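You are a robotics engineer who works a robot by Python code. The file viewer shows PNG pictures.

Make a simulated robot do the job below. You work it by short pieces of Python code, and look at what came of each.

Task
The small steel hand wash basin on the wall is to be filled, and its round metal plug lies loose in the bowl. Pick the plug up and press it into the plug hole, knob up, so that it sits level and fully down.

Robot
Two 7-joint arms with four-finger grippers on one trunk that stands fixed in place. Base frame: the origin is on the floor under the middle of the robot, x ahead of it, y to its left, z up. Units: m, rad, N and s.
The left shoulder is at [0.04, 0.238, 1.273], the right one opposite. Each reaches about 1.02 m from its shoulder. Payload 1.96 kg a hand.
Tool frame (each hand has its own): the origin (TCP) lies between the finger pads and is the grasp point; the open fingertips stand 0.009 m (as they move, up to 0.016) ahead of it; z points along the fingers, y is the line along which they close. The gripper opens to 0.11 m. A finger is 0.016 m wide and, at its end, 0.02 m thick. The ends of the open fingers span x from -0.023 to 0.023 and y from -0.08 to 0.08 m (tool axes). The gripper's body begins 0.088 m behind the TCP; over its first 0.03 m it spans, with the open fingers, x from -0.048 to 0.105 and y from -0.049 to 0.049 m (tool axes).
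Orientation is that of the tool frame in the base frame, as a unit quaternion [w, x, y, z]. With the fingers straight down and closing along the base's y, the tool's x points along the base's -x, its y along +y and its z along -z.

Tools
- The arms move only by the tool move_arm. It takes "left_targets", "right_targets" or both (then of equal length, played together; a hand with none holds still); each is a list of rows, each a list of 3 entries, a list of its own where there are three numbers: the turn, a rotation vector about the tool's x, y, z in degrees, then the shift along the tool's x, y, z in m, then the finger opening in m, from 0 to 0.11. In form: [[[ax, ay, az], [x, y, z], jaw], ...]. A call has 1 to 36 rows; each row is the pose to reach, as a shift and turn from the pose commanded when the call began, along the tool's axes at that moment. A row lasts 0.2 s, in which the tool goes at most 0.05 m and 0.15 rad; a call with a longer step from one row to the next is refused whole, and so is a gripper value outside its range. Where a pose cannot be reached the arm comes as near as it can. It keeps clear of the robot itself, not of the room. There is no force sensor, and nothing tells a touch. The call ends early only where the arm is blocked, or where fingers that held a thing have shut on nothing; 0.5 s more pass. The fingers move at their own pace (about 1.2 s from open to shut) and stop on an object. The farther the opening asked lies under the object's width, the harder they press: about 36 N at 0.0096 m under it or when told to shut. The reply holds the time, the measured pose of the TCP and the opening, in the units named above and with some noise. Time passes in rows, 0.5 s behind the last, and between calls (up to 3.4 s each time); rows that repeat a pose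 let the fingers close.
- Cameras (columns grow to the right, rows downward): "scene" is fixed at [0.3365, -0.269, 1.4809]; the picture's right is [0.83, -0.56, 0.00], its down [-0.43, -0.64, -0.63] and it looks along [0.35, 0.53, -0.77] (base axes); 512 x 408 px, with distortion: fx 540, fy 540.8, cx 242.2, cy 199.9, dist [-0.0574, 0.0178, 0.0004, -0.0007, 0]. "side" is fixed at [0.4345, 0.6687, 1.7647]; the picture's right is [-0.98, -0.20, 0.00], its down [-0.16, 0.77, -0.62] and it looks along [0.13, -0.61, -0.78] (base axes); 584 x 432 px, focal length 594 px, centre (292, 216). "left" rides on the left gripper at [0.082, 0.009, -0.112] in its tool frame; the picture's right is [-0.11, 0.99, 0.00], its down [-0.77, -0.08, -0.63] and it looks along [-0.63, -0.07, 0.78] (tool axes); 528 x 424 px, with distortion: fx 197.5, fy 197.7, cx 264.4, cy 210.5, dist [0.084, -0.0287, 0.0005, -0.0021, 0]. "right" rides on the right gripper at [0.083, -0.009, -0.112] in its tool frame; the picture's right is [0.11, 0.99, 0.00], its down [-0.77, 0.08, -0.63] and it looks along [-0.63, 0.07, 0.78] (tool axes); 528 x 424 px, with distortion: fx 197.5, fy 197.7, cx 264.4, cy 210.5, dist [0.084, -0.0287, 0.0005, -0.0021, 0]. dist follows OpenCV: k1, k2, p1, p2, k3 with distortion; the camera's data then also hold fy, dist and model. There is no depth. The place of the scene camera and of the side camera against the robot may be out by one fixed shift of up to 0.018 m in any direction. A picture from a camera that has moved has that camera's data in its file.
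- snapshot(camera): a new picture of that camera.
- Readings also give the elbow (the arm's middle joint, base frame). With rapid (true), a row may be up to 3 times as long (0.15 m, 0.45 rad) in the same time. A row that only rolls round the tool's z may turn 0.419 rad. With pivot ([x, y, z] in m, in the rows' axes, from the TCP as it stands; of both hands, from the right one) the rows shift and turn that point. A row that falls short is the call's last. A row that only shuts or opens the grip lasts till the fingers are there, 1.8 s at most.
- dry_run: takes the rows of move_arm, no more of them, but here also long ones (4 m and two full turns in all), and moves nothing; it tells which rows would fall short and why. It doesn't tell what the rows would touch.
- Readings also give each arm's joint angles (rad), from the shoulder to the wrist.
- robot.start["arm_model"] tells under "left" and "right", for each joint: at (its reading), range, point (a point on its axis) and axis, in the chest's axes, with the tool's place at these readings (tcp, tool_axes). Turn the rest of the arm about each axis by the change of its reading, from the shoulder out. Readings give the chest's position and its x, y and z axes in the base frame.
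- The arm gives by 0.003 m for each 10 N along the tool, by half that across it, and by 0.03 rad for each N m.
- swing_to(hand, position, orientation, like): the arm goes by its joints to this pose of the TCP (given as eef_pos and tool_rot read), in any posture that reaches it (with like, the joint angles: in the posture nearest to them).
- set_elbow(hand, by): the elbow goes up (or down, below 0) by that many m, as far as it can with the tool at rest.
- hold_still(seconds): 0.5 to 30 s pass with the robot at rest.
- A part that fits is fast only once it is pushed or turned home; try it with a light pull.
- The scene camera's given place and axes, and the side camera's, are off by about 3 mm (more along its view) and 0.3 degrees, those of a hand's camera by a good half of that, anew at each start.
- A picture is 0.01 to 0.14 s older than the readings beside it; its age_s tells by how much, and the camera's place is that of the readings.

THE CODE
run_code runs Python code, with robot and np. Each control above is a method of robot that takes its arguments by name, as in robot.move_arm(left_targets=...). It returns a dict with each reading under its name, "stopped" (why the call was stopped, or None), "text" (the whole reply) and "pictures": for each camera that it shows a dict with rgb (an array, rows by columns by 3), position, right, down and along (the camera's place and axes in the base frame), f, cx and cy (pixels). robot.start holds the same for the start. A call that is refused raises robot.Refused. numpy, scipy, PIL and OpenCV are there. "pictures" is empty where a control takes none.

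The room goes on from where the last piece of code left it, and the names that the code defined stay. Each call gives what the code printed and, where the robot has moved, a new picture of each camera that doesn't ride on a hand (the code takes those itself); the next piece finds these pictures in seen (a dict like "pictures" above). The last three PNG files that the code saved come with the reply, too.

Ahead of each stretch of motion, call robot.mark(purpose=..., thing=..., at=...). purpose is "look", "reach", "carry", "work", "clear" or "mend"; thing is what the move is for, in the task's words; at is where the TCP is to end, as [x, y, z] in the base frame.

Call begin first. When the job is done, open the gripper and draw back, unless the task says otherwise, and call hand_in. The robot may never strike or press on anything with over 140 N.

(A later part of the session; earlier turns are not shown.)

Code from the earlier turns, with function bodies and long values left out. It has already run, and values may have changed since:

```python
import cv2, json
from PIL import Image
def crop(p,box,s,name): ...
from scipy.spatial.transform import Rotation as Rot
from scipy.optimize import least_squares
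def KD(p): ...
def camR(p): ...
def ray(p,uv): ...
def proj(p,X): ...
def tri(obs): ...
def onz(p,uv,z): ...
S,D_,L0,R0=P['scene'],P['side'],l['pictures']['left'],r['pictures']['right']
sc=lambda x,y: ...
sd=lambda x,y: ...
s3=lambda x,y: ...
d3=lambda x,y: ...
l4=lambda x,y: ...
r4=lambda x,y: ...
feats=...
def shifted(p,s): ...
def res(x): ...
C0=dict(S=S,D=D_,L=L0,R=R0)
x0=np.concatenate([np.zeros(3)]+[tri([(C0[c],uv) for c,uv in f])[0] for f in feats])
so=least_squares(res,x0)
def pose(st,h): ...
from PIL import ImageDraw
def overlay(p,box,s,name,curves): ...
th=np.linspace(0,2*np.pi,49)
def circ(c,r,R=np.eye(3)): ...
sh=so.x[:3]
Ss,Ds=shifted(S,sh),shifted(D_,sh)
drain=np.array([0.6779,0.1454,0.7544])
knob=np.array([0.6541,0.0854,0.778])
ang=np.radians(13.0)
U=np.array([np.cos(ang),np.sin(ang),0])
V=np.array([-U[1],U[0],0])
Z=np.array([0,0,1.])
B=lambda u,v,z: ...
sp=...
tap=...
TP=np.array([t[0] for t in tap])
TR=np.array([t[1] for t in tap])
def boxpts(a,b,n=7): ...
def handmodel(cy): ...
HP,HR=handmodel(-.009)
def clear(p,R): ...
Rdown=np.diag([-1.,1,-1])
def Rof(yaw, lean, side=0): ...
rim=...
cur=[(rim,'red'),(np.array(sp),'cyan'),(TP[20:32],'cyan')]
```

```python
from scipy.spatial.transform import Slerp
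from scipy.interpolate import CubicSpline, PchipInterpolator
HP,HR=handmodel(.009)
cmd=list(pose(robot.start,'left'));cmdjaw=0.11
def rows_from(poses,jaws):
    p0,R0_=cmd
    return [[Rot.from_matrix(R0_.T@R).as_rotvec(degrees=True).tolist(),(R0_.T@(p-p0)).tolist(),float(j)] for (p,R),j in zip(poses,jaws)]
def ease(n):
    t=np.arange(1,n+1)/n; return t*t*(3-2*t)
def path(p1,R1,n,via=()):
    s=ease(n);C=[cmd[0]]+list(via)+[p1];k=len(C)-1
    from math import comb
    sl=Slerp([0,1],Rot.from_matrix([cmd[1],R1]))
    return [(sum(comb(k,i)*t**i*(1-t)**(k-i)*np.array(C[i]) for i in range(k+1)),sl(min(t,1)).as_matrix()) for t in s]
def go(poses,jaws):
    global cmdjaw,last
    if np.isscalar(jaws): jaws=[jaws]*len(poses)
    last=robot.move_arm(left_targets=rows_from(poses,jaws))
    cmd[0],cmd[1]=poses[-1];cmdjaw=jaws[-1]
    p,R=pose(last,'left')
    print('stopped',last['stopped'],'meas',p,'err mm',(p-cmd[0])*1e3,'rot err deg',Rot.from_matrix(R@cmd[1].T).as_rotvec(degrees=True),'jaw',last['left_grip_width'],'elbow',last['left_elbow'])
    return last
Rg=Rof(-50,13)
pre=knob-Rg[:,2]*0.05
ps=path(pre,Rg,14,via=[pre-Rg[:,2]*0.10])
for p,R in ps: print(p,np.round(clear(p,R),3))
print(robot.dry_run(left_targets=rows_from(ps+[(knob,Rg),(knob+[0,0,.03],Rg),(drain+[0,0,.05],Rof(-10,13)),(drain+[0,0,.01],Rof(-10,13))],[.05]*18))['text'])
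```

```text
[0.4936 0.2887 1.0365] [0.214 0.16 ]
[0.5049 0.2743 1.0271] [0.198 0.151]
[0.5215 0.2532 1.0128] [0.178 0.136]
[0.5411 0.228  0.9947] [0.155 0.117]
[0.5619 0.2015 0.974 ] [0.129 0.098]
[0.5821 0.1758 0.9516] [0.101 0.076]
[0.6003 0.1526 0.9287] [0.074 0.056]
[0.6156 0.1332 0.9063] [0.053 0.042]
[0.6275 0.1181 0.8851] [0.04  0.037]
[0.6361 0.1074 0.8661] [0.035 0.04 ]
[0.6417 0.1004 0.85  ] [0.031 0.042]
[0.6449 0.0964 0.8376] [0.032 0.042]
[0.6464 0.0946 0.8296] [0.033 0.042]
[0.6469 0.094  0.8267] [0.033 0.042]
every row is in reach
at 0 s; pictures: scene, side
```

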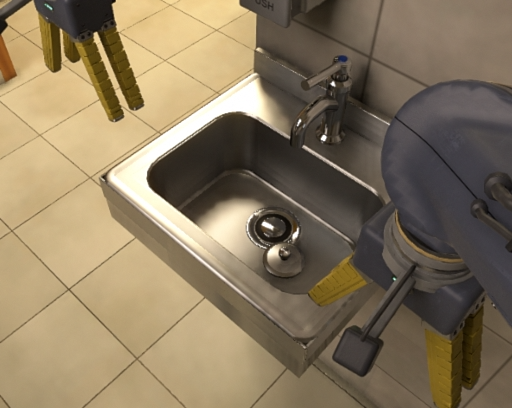

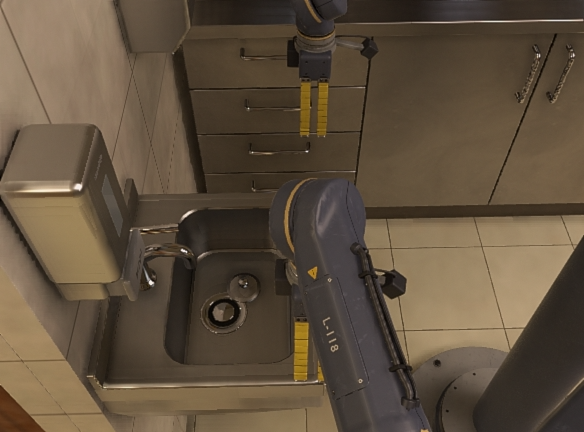

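```python
def snap(cam,n=4):
    ps_=[robot.snapshot(camera=cam)['pictures'][cam] for _ in range(n)]
    q=dict(ps_[-1]);q['rgb']=np.mean([p['rgb'] for p in ps_],axis=0).round().astype(np.uint8)
    for k in('position','right','down','along'):q[k]=np.mean([p[k] for p in ps_],axis=0)
    return q
S0=snap('scene');D0=snap('side')
robot.mark(purpose='reach',thing='plug',at=pre.tolist())
go(ps,list(0.11+(0.045-0.11)*np.minimum(1,np.arange(1,15)/8)))
L1=snap('left');st1=last
crop(L1,(0,0,528,424),2,'a.png')
c=proj(L1,knob)[0].astype(int);print(c)
crop(L1,(c[0]-60,c[1]-70,c[0]+60,c[1]+50),8,'b.png')
print(last['left_joint angles'])
```

```text
stopped None meas [0.6464 0.095  0.8269] err mm [-0.4702  0.9839  0.1815] rot err deg [ 0.2291 -0.0387 -0.1182] jaw 0.0463 elbow [0.3708, 0.3802, 1.0128]
[262 166]
[0.866, 0.38, -1.0, 1.496, 1.47, -1.824, 0.565]
at 4 s; pictures: scene, side, a.png, b.png
```

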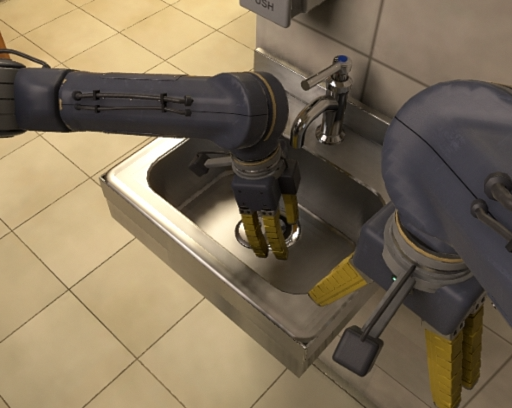

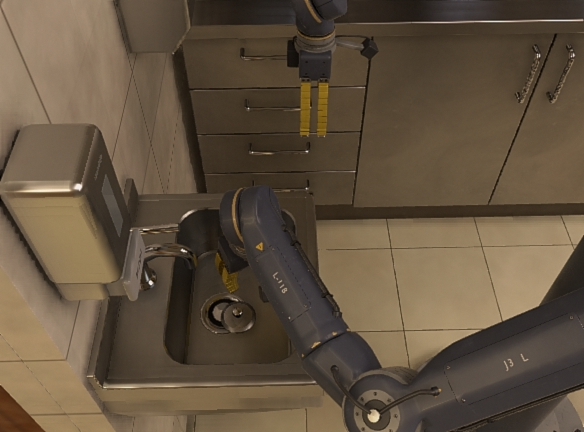

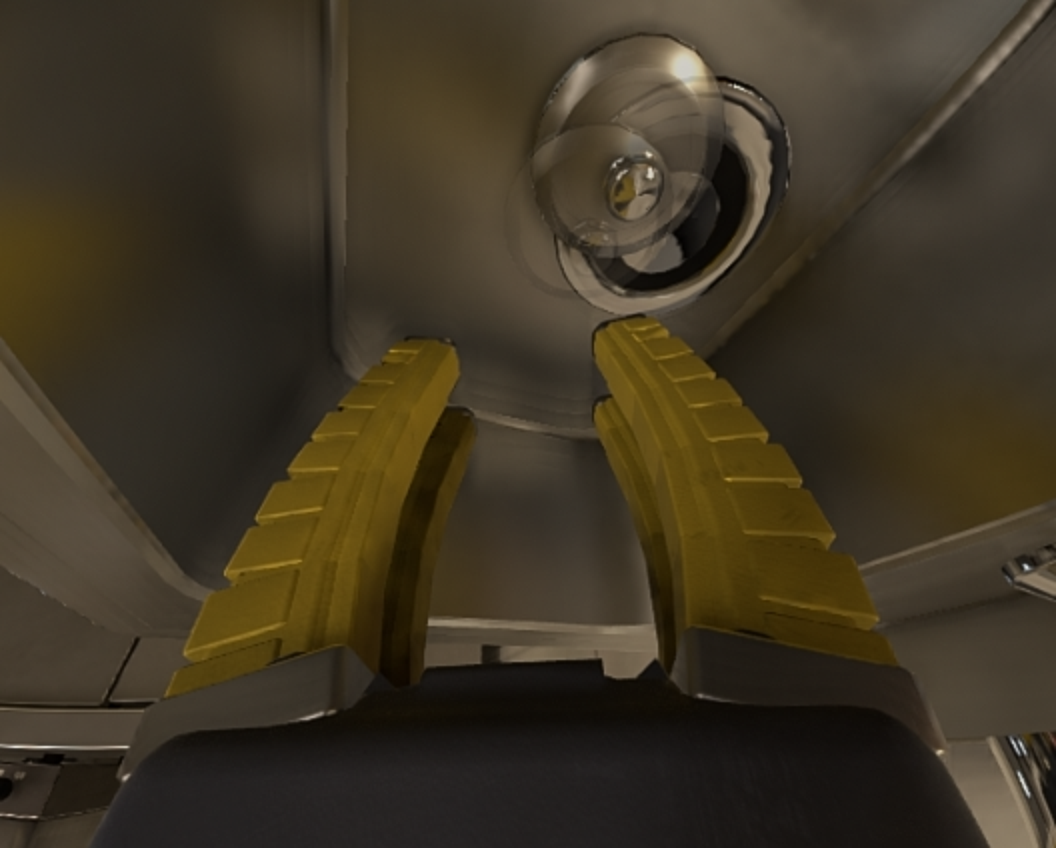

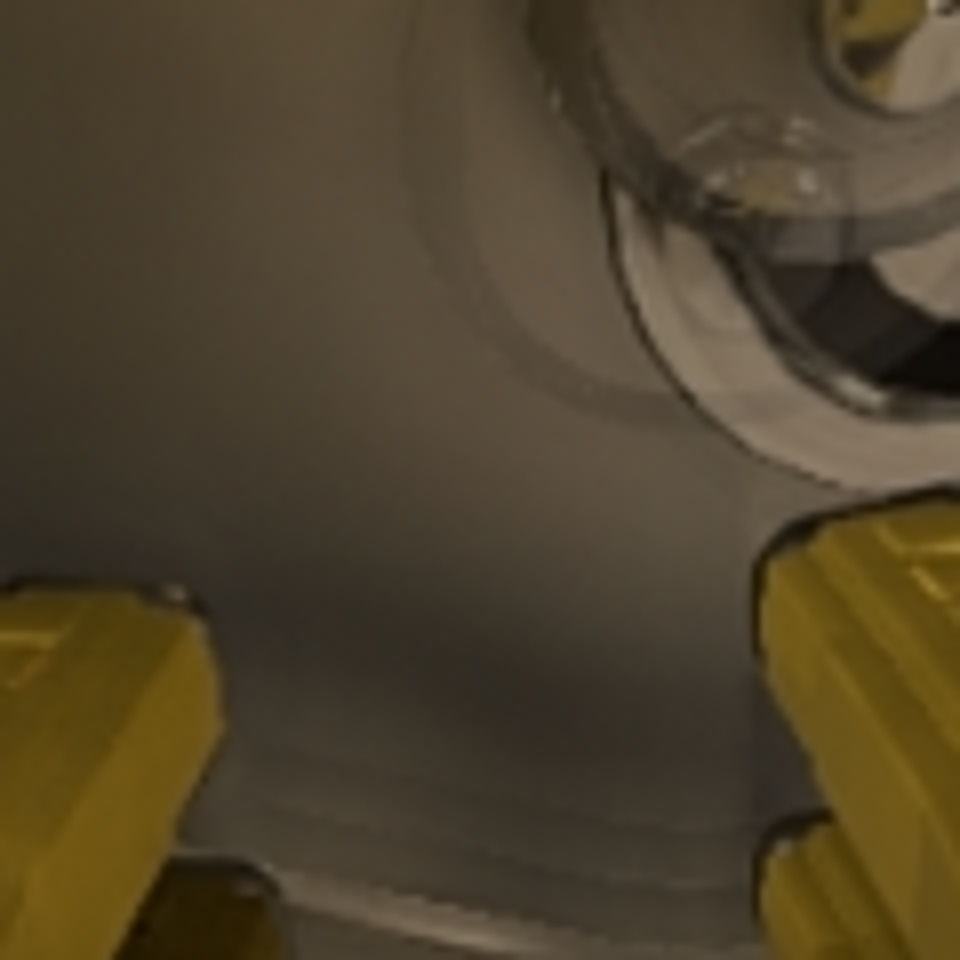

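```python
La=snap('left',1);L2=snap('left');S2=snap('scene');D2=snap('side');Lb=snap('left',1)
print(np.abs(La['rgb'].astype(float)-Lb['rgb'])[10:160,250:400].mean(), robot.snapshot(camera='left').get('clock'))
crop(L2,(250,5,410,165),6,'a.png')
crop(D2,(185,265,275,355),10,'b.png')
crop(S2,(215,180,315,280),9,'c.png')
```

```text
5.438296296296296 None
at 4 s; pictures: a.png, b.png, c.png
```

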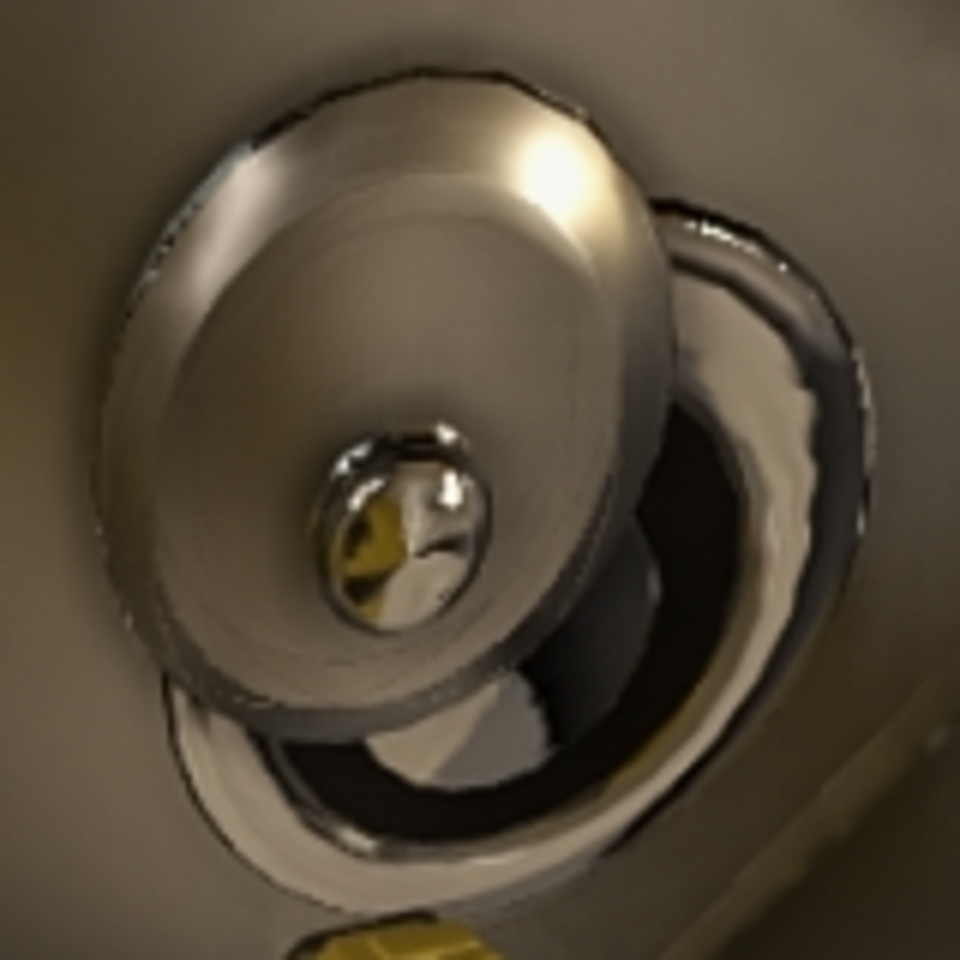

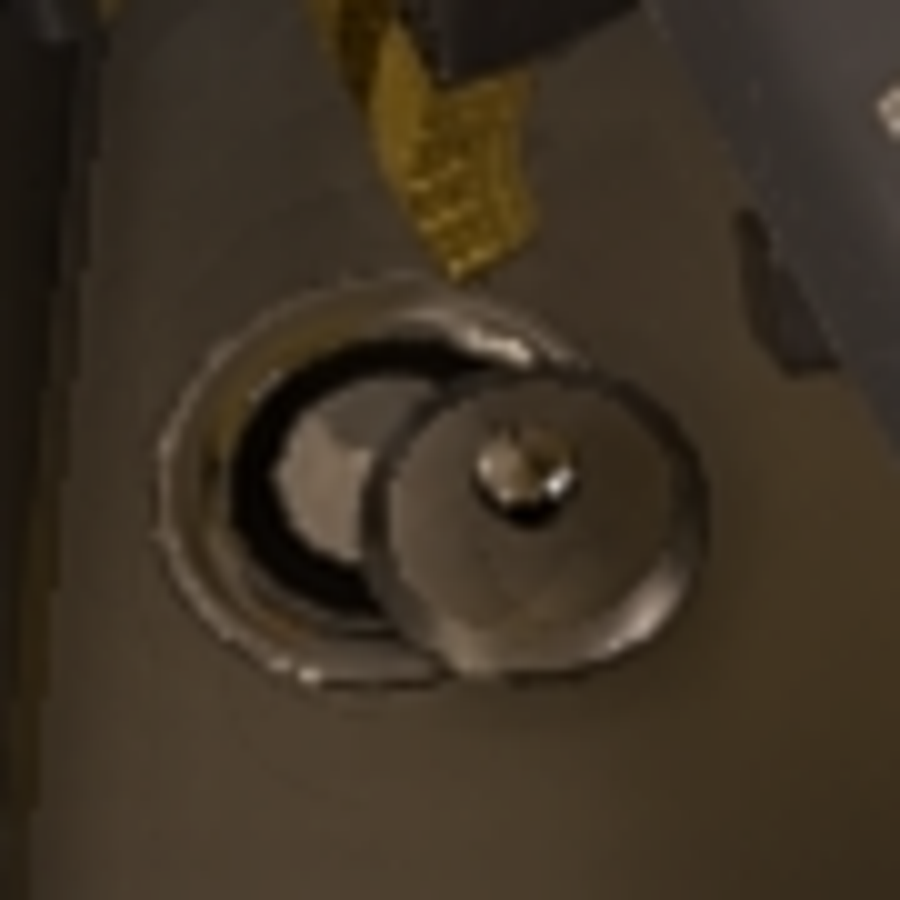

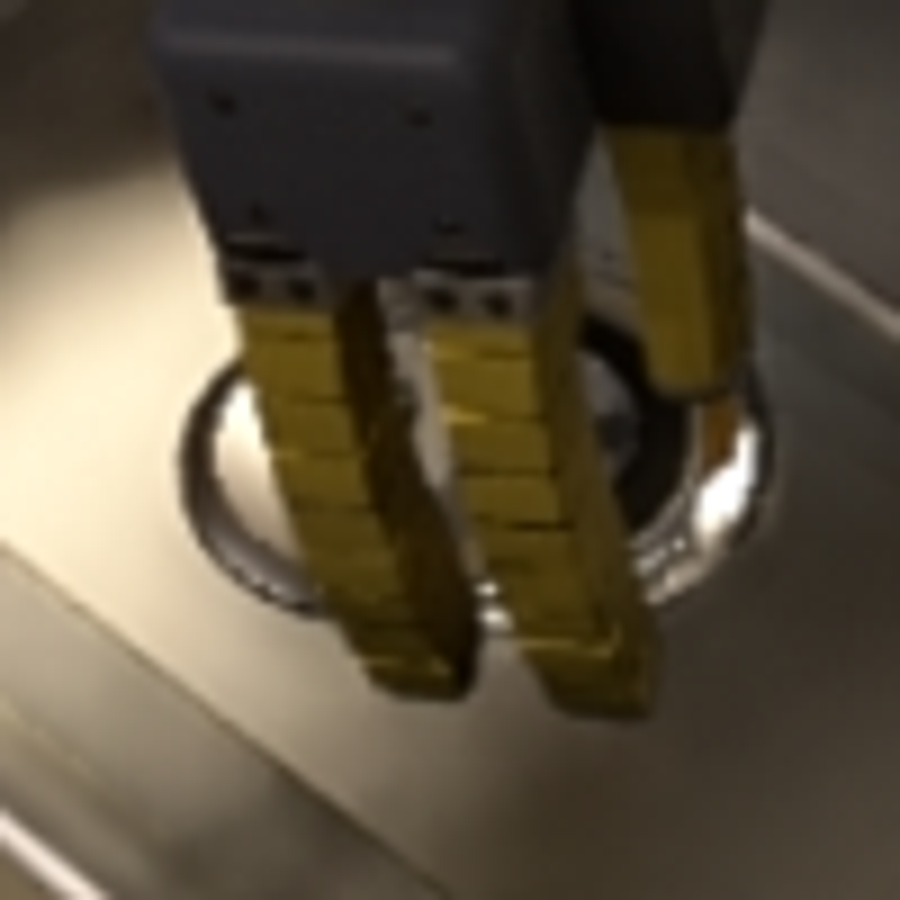

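```python
l6=lambda x,y:(250+x/6-.5,5+y/6-.5); d10=lambda x,y:(185+x/10-.5,265+y/10-.5); s9=lambda x,y:(215+x/9-.5,180+y/9-.5)
thf=np.linspace(0,2*np.pi,361)
def circf(c,r,tilt=(0,0)):
    R=Rot.from_rotvec([tilt[0],tilt[1],0]).as_matrix();return np.array(c)+(np.c_[r*np.cos(thf),r*np.sin(thf),0*thf])@R.T
def cres(p,X,pts):
    uv=proj(p,X).astype(np.float32);return [cv2.pointPolygonTest(uv*100,(float(a)*100,float(b)*100),True)/100 for a,b in pts]
def cres(p,X,pts):
    uv=proj(p,X);a=uv[:-1];d=uv[1:]-a;o=[]
    for q in pts:
        t=np.clip(((q-a)*d).sum(1)/(d*d).sum(1),0,1);e=q-(a+t[:,None]*d);n=np.linalg.norm(e,axis=1);i=n.argmin()
        o.append(n[i]*np.sign(d[i,0]*e[i,1]-d[i,1]*e[i,0]))
    return o
M=lambda f,L:np.array([f(*a) for a in L])
dr_out=dict(L=M(l6,[(680,200),(770,242),(845,335),(876,440),(865,540),(163,700),(175,770),(235,858),(310,905)]),
 D=M(sd,[(158,585),(205,460),(300,390),(390,372),(622,570),(585,690),(480,772),(370,790),(240,748),(175,670)]),
 S=M(sc,[(140,345),(175,245),(270,172),(390,152),(520,185),(610,270),(640,360),(620,440),(175,445),(250,512),(310,535)]))
dr_blk=dict(L=M(l6,[(690,410),(725,460),(742,540),(725,650),(660,750),(570,815),(470,842),(390,838),(310,795)]),
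 D=M(sd,[(230,585),(265,495),(340,445),(410,436),(550,560),(520,645),(450,700),(370,713),(280,680)]),
 S=M(sc,[(228,345),(265,260),(330,222),(400,213),(490,242),(555,340),(520,425),(440,468),(370,470),(270,425)]))
pl_out=dict(L=M(l6,[(430,70),(510,76),(590,115),(650,195),(677,320),(665,440),(620,560),(540,655),(450,712),(340,742),(240,725),(160,665),(110,570),(92,470),(105,360),(160,235),(250,140),(340,88)]),
 D=M(d10,[(360,525),(385,445),(450,385),(540,368),(630,390),(690,450),(710,520),(685,600),(620,660),(540,680),(430,655),(375,595)]),
 S=M(s9,[(177,470),(195,400),(235,355),(200,545),(260,597),(320,617)]))
def res2(x):
    C=dict(L=L2,D=shifted(D0,sh+x[14:17]),S=shifted(S0,sh+x[17:20]));o=[]
    for k in C:
        o+=cres(C[k],circf(x[:3],x[3]),dr_out[k]);o+=cres(C[k],circf([x[0],x[1],x[4]],x[5]),dr_blk[k]);o+=cres(C[k],circf(x[6:9],x[9],x[10:12]),pl_out[k])
    o+=list(x[14:20]/.004*.5)+list(x[12:14])
    o+=list(proj(L0,[x[0],x[1],x[4]])[0]-l4(671,441))
    return np.array(o)
x0=np.r_[drain,.045,drain[2],.031,.648,.145,.76,.033,np.zeros(10)]
so2=least_squares(res2,x0,x_scale=.001);x=so2.x
print('drain',x[:4],'black',x[4:6],'plug',x[6:10],np.degrees(x[10:12]),'shifts',x[14:],np.std(so2.fun))
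Dsh,Ssh=sh+x[14:17],sh+x[17:20]
print('knob top',tri([(L2,l6(408,555)),(shifted(D2,Dsh),d10(526,462))]))
kt=tri([(L2,l6(408,555)),(shifted(D2,Dsh),d10(526,462))])[0]
cur=[(circf(x[:3],x[3]),'red'),(circf([x[0],x[1],x[4]],x[5]),'red'),(circf(x[6:9],x[9],x[10:12]),'lime'),(circf(kt-[0,0,.002],.009),'cyan'),(np.array([x[6:9],x[6:9]+[0,0,.025]]),'yellow')]
overlay(L2,(250,5,410,165),6,'a.png',cur);overlay(shifted(D2,Dsh),(185,265,275,355),10,'b.png',cur)
crop(S0,(260,235,310,285),18,'c.png')
```

```text
drain [0.6829 0.1456 0.7527 0.0455] black [0.7544 0.0305] plug [0.6514 0.1526 0.759  0.0331] [ 1.5539 -3.0044] shifts [ 0.0037  0.0021  0.0011  0.0052 -0.001  -0.0005] 0.45216478009565203
knob top (array([0.6517, 0.1526, 0.7809]), [0.0003, 0.0003])
at 4 s; pictures: a.png, b.png, c.png
```

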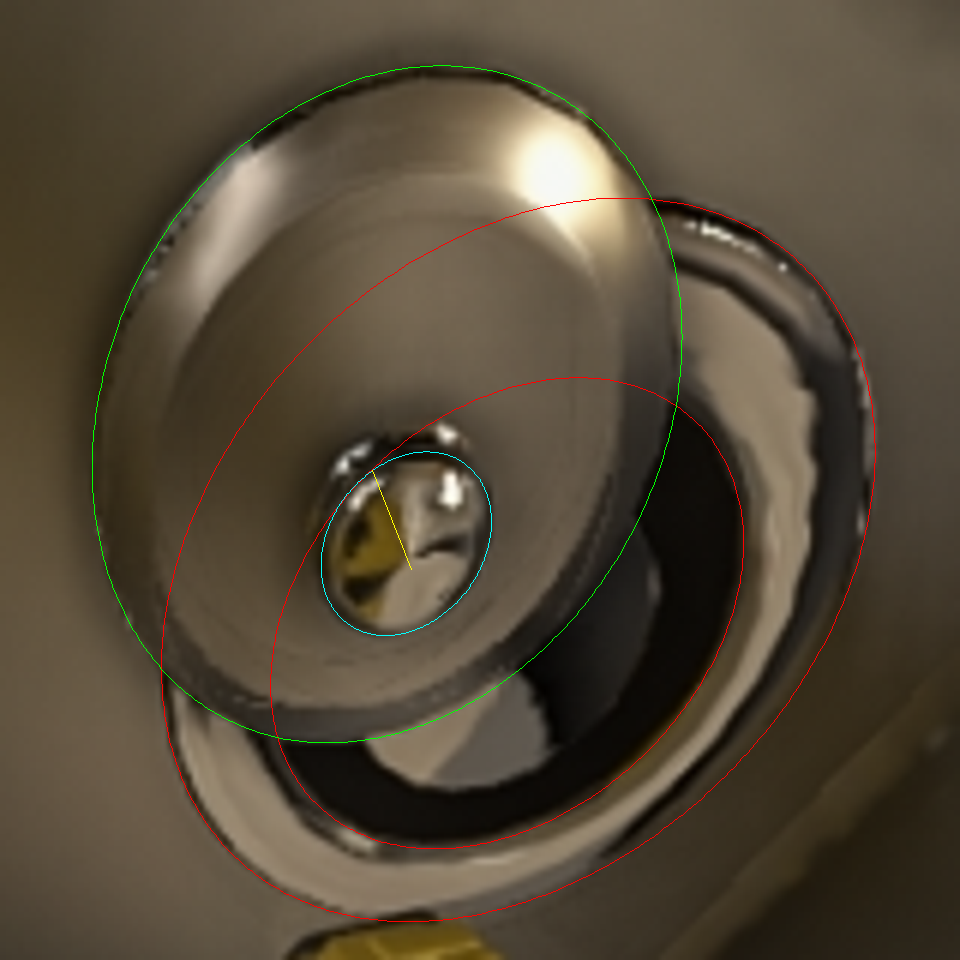

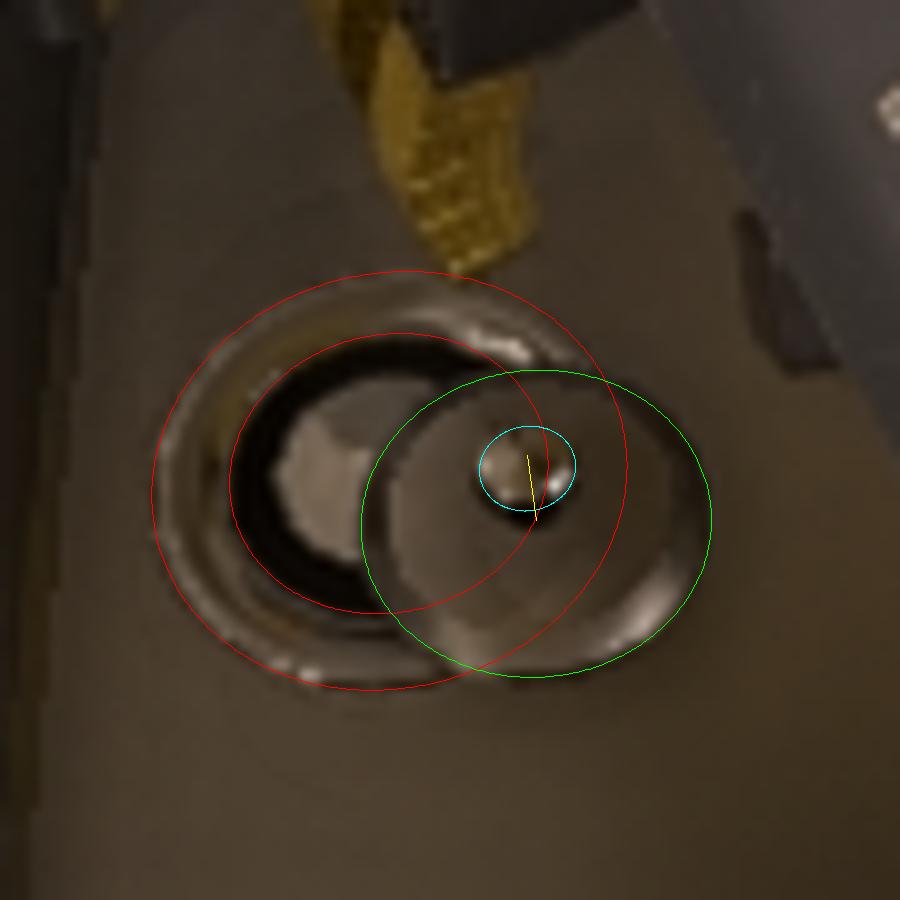

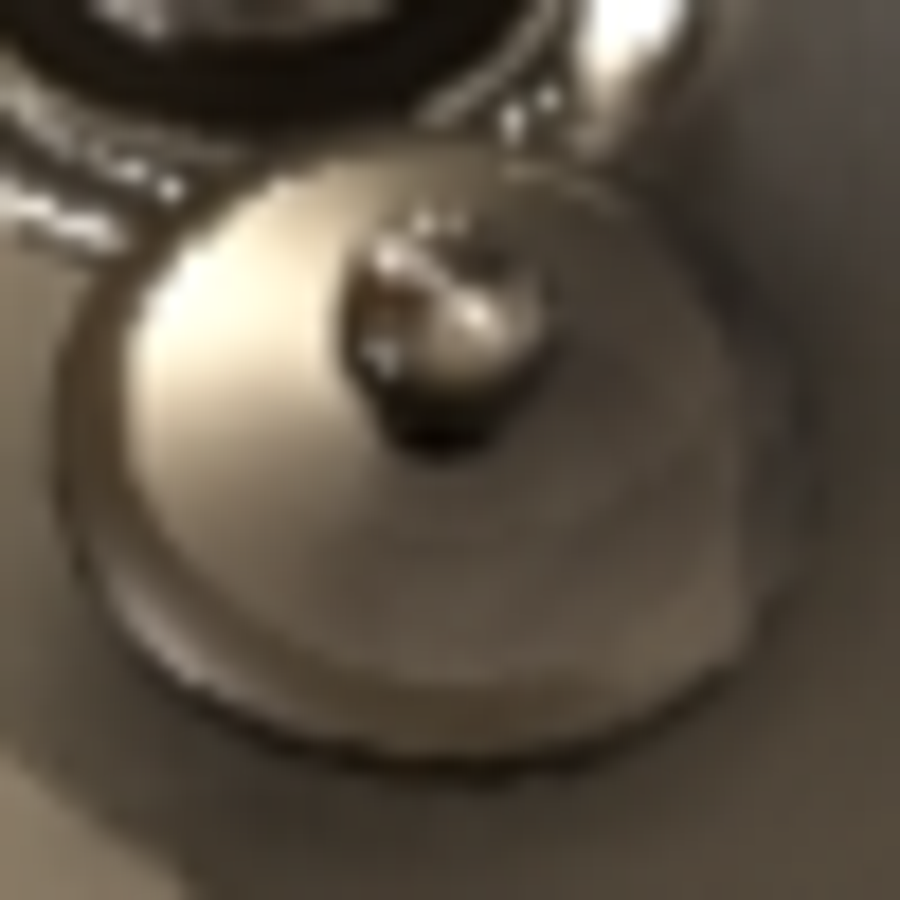

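```python
def rectify(p,o,e1,e2,r1,r2,ppm,name,grid=.005):
    a=np.arange(r1[0],r1[1],1/ppm);b=np.arange(r2[0],r2[1],1/ppm);A,Bb=np.meshgrid(a,b)
    X=o+A.reshape(-1,1)*e1+Bb.reshape(-1,1)*e2
    K,Dd=KD(p);Y=(X-p['position'])@camR(p).T;xx=Y[:,0]/Y[:,2];yy=Y[:,1]/Y[:,2];rr=xx*xx+yy*yy;k=1+Dd[0]*rr+Dd[1]*rr*rr
    u=K[0,0]*(xx*k+2*Dd[2]*xx*yy+Dd[3]*(rr+2*xx*xx))+K[0,2];v=K[1,1]*(yy*k+Dd[2]*(rr+2*yy*yy)+2*Dd[3]*xx*yy)+K[1,2]
    im=cv2.remap(np.asarray(p['rgb']).astype(np.uint8),u.reshape(A.shape).astype(np.float32),v.reshape(A.shape).astype(np.float32),cv2.INTER_CUBIC)
    im=Image.fromarray(np.clip(im*1.4,0,255).astype(np.uint8));d=ImageDraw.Draw(im,'RGBA')
    for g in np.arange(np.ceil(r1[0]/grid),r1[1]/grid):
        xg=(g*grid-r1[0])*ppm;d.line([xg,0,xg,im.height],fill=(0,255,255,140 if g==0 else 50));d.text((xg+2,2),'%d'%round(g*grid*1e3),fill='white')
    for g in np.arange(np.ceil(r2[0]/grid),r2[1]/grid):
        yg=(g*grid-r2[0])*ppm;d.line([0,yg,im.width,yg],fill=(0,255,255,140 if g==0 else 50));d.text((2,yg+2),'%d'%round(g*grid*1e3),fill='white')
    im.save(name)
p1,R1=pose(st1,'left')
print(R1.T@(L2['position']-p1))
rectify(L2,p1+R1[:,0]*.023,R1[:,1],R1[:,2],(-.06,.06),(-.05,.03),9000,'a.png')
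rectify(shifted(S2,Ssh),p1-R1[:,1]*.037,-R1[:,0],R1[:,2],(-.04,.04),(-.04,.03),9000,'b.png')
dr=np.array([x[0],x[1],.7535]);off=dr-drain
print('knob in tool',R1.T@(kt-p1))
for lean in(16,18,20,22):
    print('lean',lean)
    for yaw in(-50,-40,-30,-20,-10,0):
        R=Rof(yaw,lean);t=R@[.015,0,.012]
        print('  ',yaw,'drain',np.round(clear(drain+[0,0,.005]-t,R),3),'above',np.round(clear(drain+[0,0,.03]-t,R),3),'pick',np.round(clear(kt-off-[0,0,.013]-t,R),3))
```

```text
[ 0.0797  0.0093 -0.1116]
knob in tool [0.05   0.0409 0.0359]
lean 16
   -50 drain [0.001 0.029] above [0.001 0.029] pick [0.027 0.024]
   -40 drain [-0.001  0.028] above [-0.003  0.028] pick [0.027 0.032]
   -30 drain [0.    0.029] above [-0.005  0.029] pick [0.028 0.017]
   -20 drain [0.004 0.032] above [-0.003  0.032] pick [0.032 0.004]
   -10 drain [0.007 0.022] above [0.    0.025] pick [ 0.035 -0.007]
   0 drain [0.009 0.015] above [0.002 0.018] pick [ 0.037 -0.014]
lean 18
   -50 drain [0.002 0.029] above [0.001 0.029] pick [0.03  0.021]
   -40 drain [0.002 0.029] above [-0.002  0.029] pick [0.03 0.03]
   -30 drain [0.005 0.03 ] above [-0.002  0.03 ] pick [0.033 0.014]
   -20 drain [0.009 0.029] above [0.001 0.031] pick [0.036 0.001]
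   -10 drain [0.012 0.019] above [0.004 0.021] pick [ 0.04 -0.01]
   0 drain [0.014 0.011] above [0.007 0.014] pick [ 0.041 -0.018]
lean 20
   -50 drain [0.004 0.03 ] above [0.001 0.03 ] pick [0.033 0.017]
   -40 drain [0.006 0.029] above [-0.     0.029] pick [0.034 0.027]
   -30 drain [0.01 0.03] above [0.002 0.03 ] pick [0.037 0.011]
   -20 drain [0.014 0.026] above [0.006 0.027] pick [ 0.04  -0.002]
   -10 drain [0.017 0.015] above [0.009 0.016] pick [ 0.044 -0.013]
   0 drain [0.019 0.008] above [0.011 0.009] pick [ 0.045 -0.021]
lean 22
   -50 drain [0.008 0.028] above [0.002 0.028] pick [0.036 0.014]
   -40 drain [0.011 0.03 ] above [0.003 0.03 ] pick [0.038 0.024]
   -30 drain [0.015 0.031] above [0.006 0.031] pick [0.041 0.009]
   -20 drain [0.019 0.023] above [0.009 0.024] pick [ 0.045 -0.005]
   -10 drain [0.022 0.012] above [0.012 0.013] pick [ 0.048 -0.017]
   0 drain [0.024 0.004] above [0.015 0.005] pick [ 0.049 -0.024]
at 4 s; pictures: a.png, b.png
```

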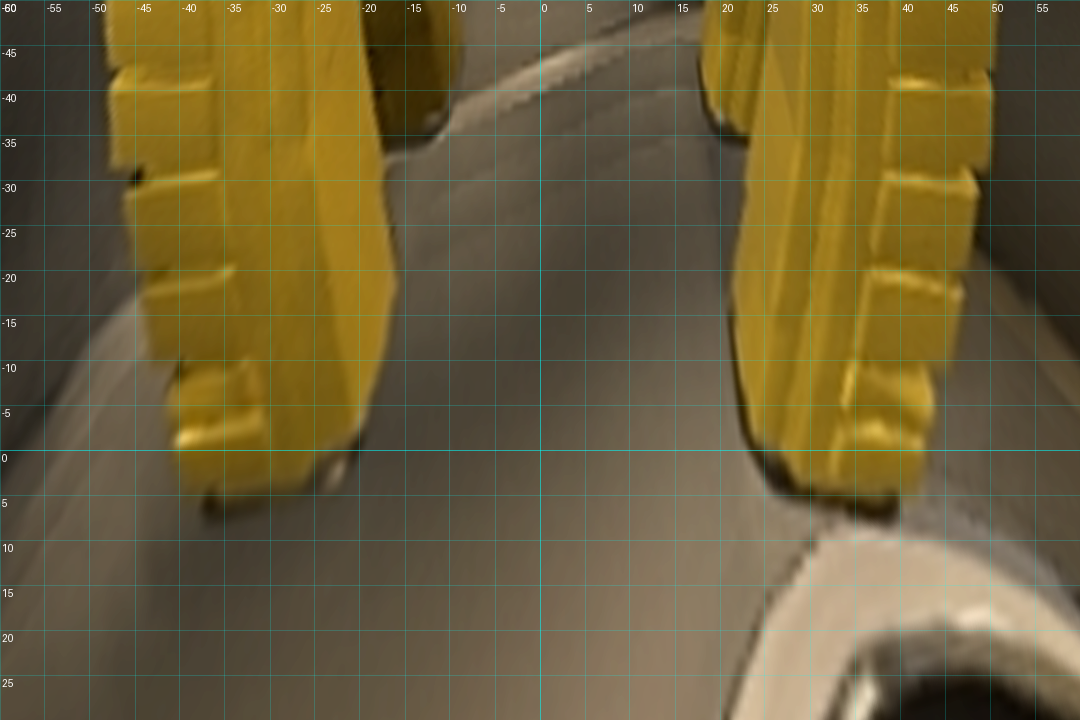

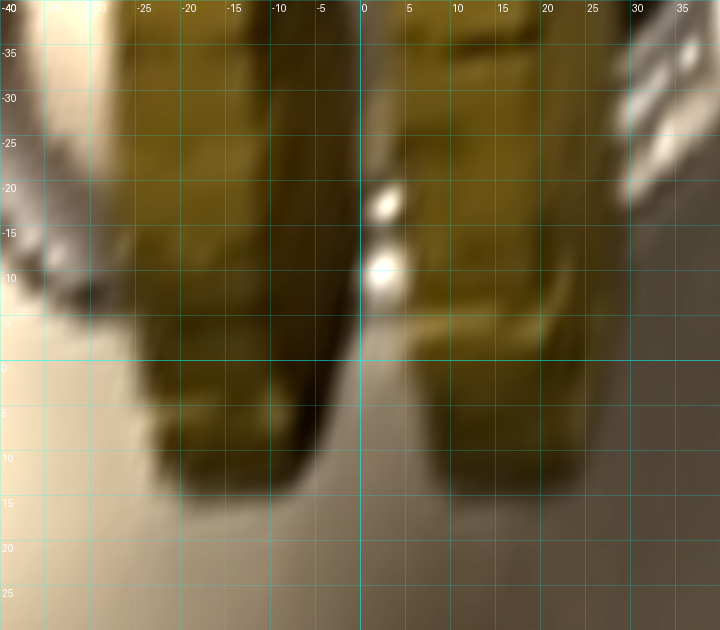

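```python
print(cmd[1].T@(L2['position']-cmd[0]))
Rg=Rof(-38,21);head=kt-[0,0,.0035]
hov=head-Rg@[.015,0,.028]
ps=path(hov,Rg,7)
for p,R in ps: print(p,np.round(clear(p-off,R),3),(p+R@[.023,0,.015])[2])
robot.mark(purpose='reach',thing='plug',at=(head-Rg@[.015,0,.004]).tolist())
go(ps,.045)
snap('left',2);L3=snap('left');S3=snap('scene');D3=snap('side')
print(cmd[1].T@(L3['position']-cmd[0]))
crop(L3,(0,0,528,424),2,'a.png')
overlay(L3,(190,85,350,225),6,'b.png',cur)
overlay(shifted(S3,Ssh),(205,170,305,270),9,'c.png',cur)
```

```text
[ 0.0804  0.0095 -0.1122]
[0.6473 0.0971 0.8257] [0.035 0.038] 0.8057964040954179
[0.6484 0.1051 0.8232] [0.03 0.04] 0.8028801561117423
[0.65   0.1161 0.8197] [0.027 0.037] 0.7989046768473558
[0.6517 0.1281 0.8159] [0.03  0.032] 0.7945903020106407
[0.6533 0.139  0.8124] [0.034 0.027] 0.7906474936831736
[0.6544 0.1471 0.8099] [0.034 0.023] 0.787774894045125
[0.6548 0.1502 0.8089] [0.035 0.022] 0.7866636226960941
stopped None meas [0.6561 0.1495 0.8082] err mm [ 1.2668 -0.6612 -0.7098] rot err deg [ 0.1394  0.2338 -0.0918] jaw 0.0463 elbow [0.3305, 0.4209, 0.9909]
[ 0.0816  0.0113 -0.1112]
at 6 s; pictures: scene, side, a.png, b.png, c.png
```

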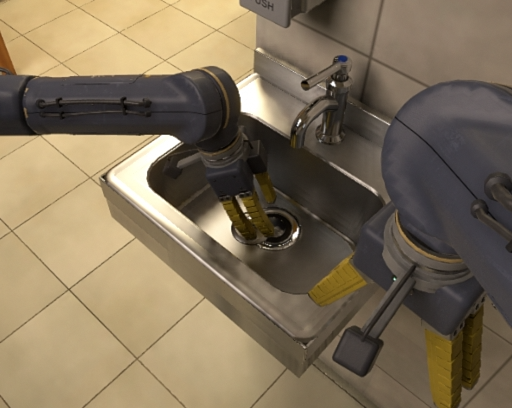

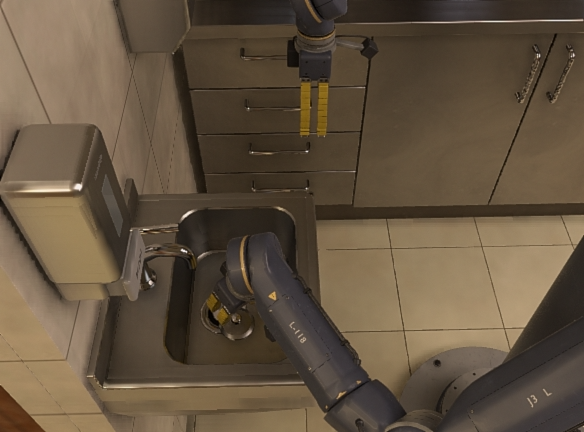

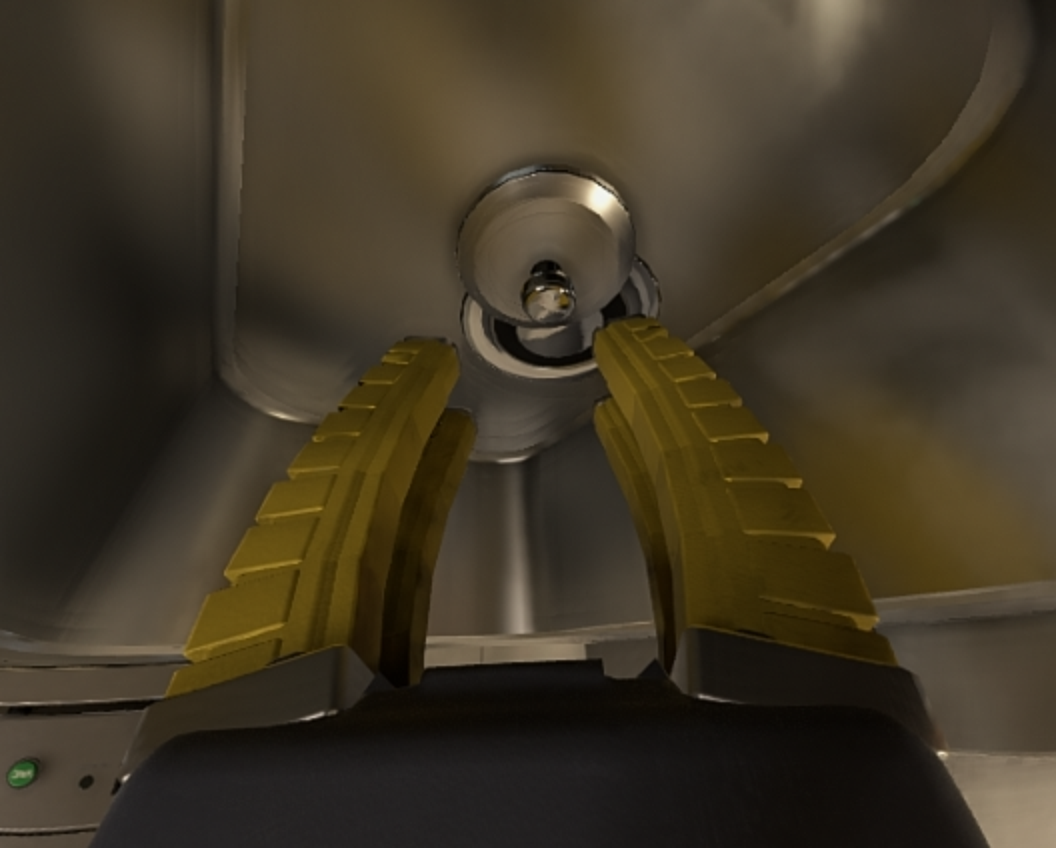

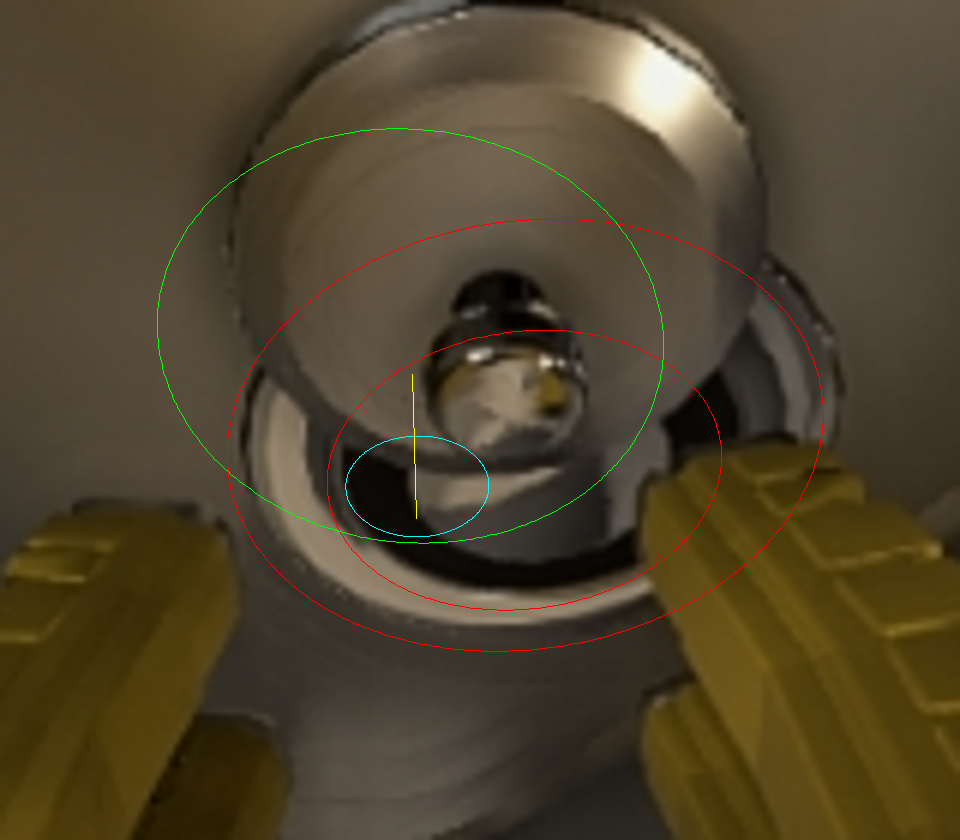

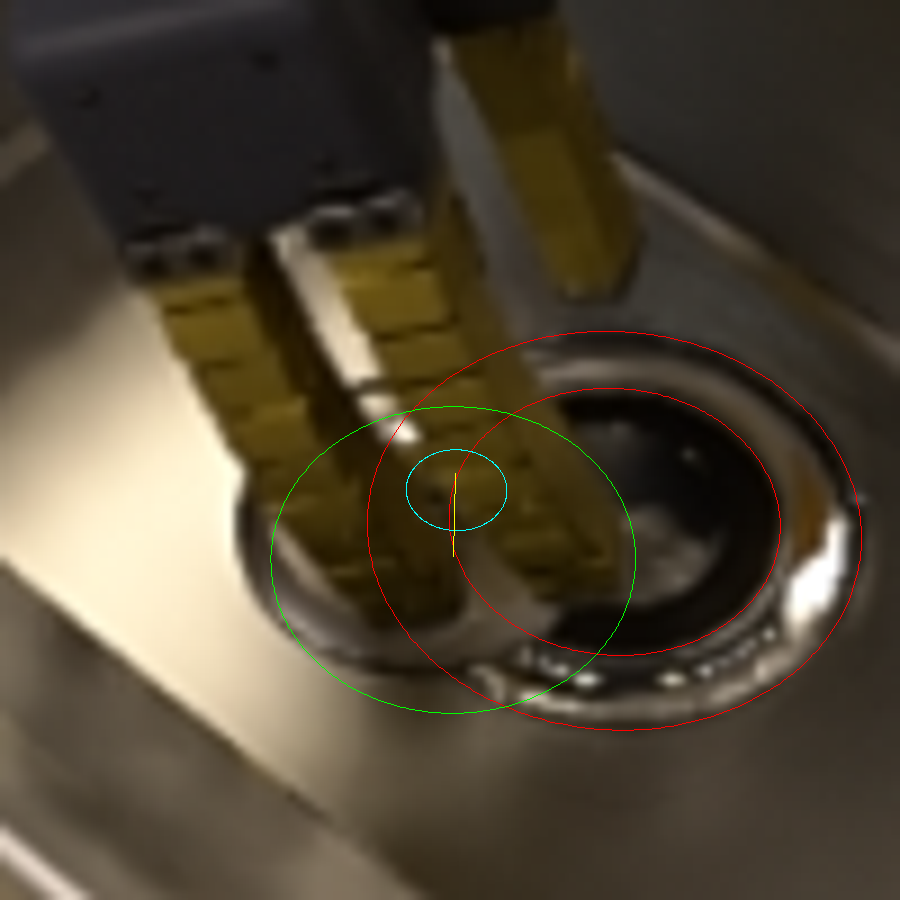

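```python
L4=snap('left',6);S4=snap('scene');D4=snap('side')
print(L4['position']-L3['position'],np.abs(L4['rgb'].astype(float)-L3['rgb'])[80:170,225:320].mean(),np.abs(L4['rgb'].astype(float)-L3['rgb'])[80:170,125:220].mean())
print(np.abs(La['rgb'].astype(float)-Lb['rgb'])[10:160,100:250].mean())
crop(L4,(215,75,340,200),8,'a.png')
overlay(shifted(D4,Dsh),(185,265,275,355),10,'b.png',cur)
crop(S4,(205,170,305,270),9,'c.png')
```

```text
[ 0.  0. -0.] 2.9796101364522416 2.584288499025341
4.373066666666666
at 6 s; pictures: a.png, b.png, c.png
```

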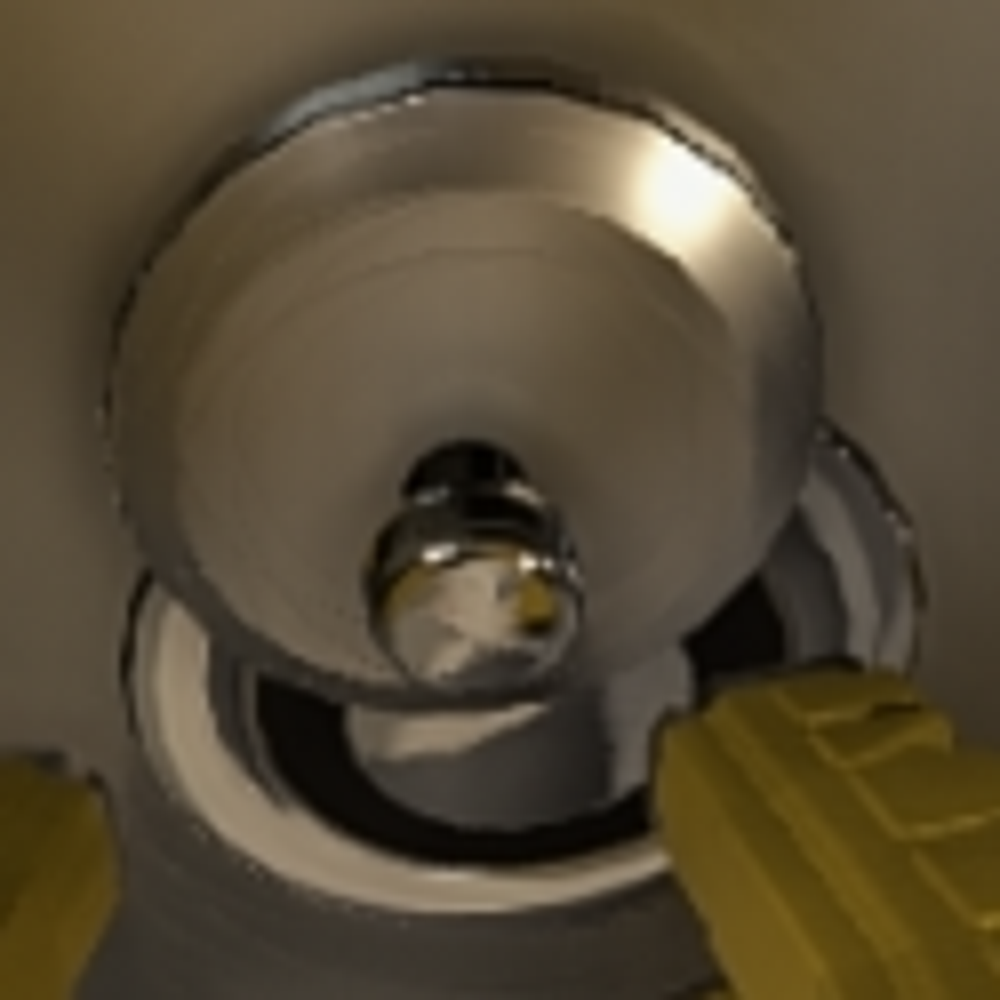

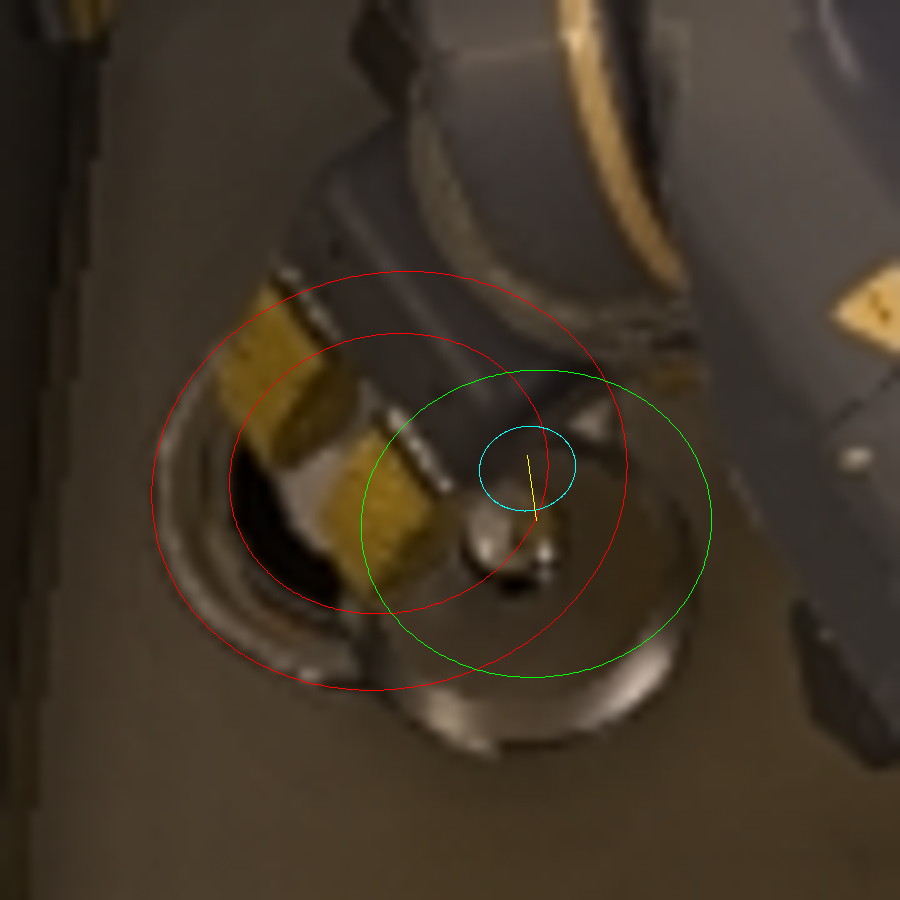

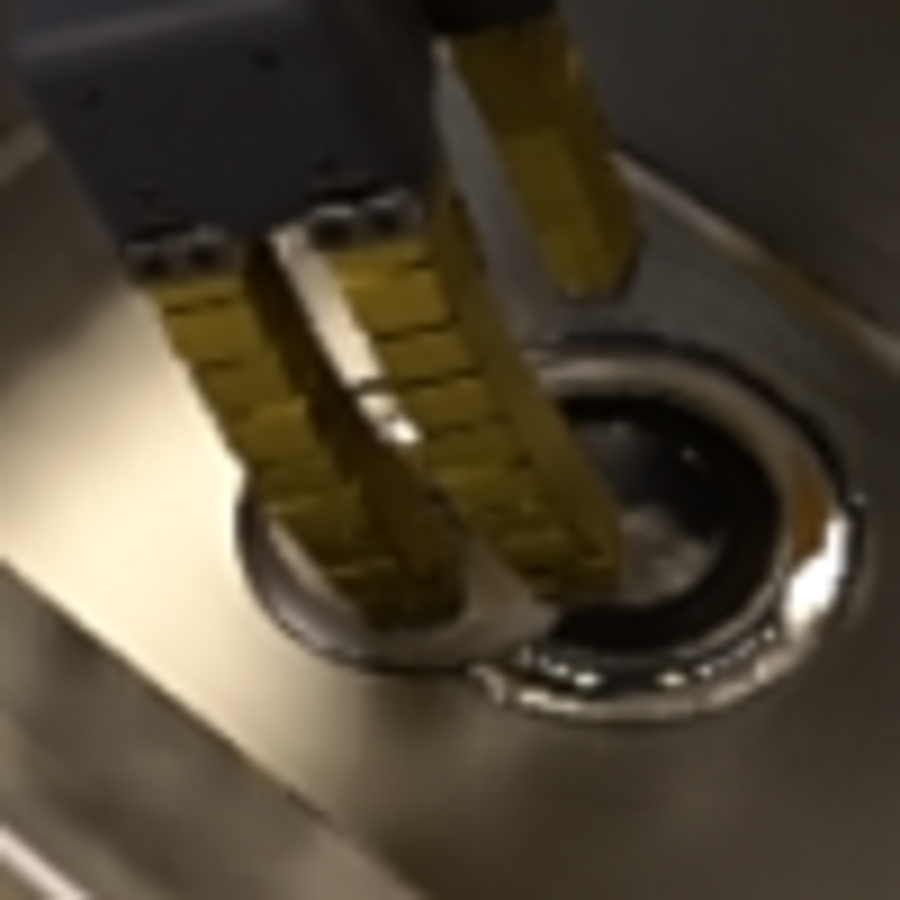

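```python
st=robot.hold_still(seconds=0.5);print(st['clock'],(np.array(st['left_eef_pos'])-cmd[0])*1e3)
snap('left',2);L5=snap('left',6);S5=snap('scene');D5=snap('side')
print((L5['position']-L4['position'])*1e3,Rot.from_matrix(camR(L5).T@camR(L4)).as_rotvec(degrees=True))
g=lambda p,b:cv2.cvtColor(p['rgb'],cv2.COLOR_RGB2GRAY).astype(np.float32)[b[1]:b[3],b[0]:b[2]]
for b in((235,80,315,160),(90,100,170,180),(340,40,440,140)):print(cv2.phaseCorrelate(g(L4,b),g(L5,b)),np.abs(g(L4,b)-g(L5,b)).mean())
p0,R0_=pose(robot.start,'left')
for p,(a,b) in((L0,(p0,R0_)),(L2,(pre,Rof(-50,13))),(L4,cmd),(L5,cmd)):print(b.T@(p['position']-a),Rot.from_matrix(b.T@camR(p).T).as_rotvec(degrees=True))
crop(L5,(215,75,340,200),8,'a.png')
crop(D5,(185,265,275,355),10,'b.png')
```

```text
6.1 [ 1.3668 -0.8612 -0.5098]
[ 0.  -0.1  0.2] [ 0.0264 -0.0217 -0.0133]
((-0.26691182107144584, -0.588019151984966), 0.9418131339550019) 5.7276564
((-0.741870778659603, -0.026045323335196713), 0.8708803999423981) 1.2360938
((-0.3324386367380612, -0.42953048309802), 0.6464110906600952) 1.4727
[ 0.0824  0.0072 -0.1138] [-29.403  -32.5749  92.    ]
[ 0.0804  0.0095 -0.1122] [-29.4237 -32.5443  92.0578]
[ 0.0816  0.0113 -0.1112] [-29.1614 -32.4975  91.9727]
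[ 0.0815  0.0112 -0.1114] [-29.177  -32.4852  92.0057]
at 6 s; pictures: scene, side, a.png, b.png
```

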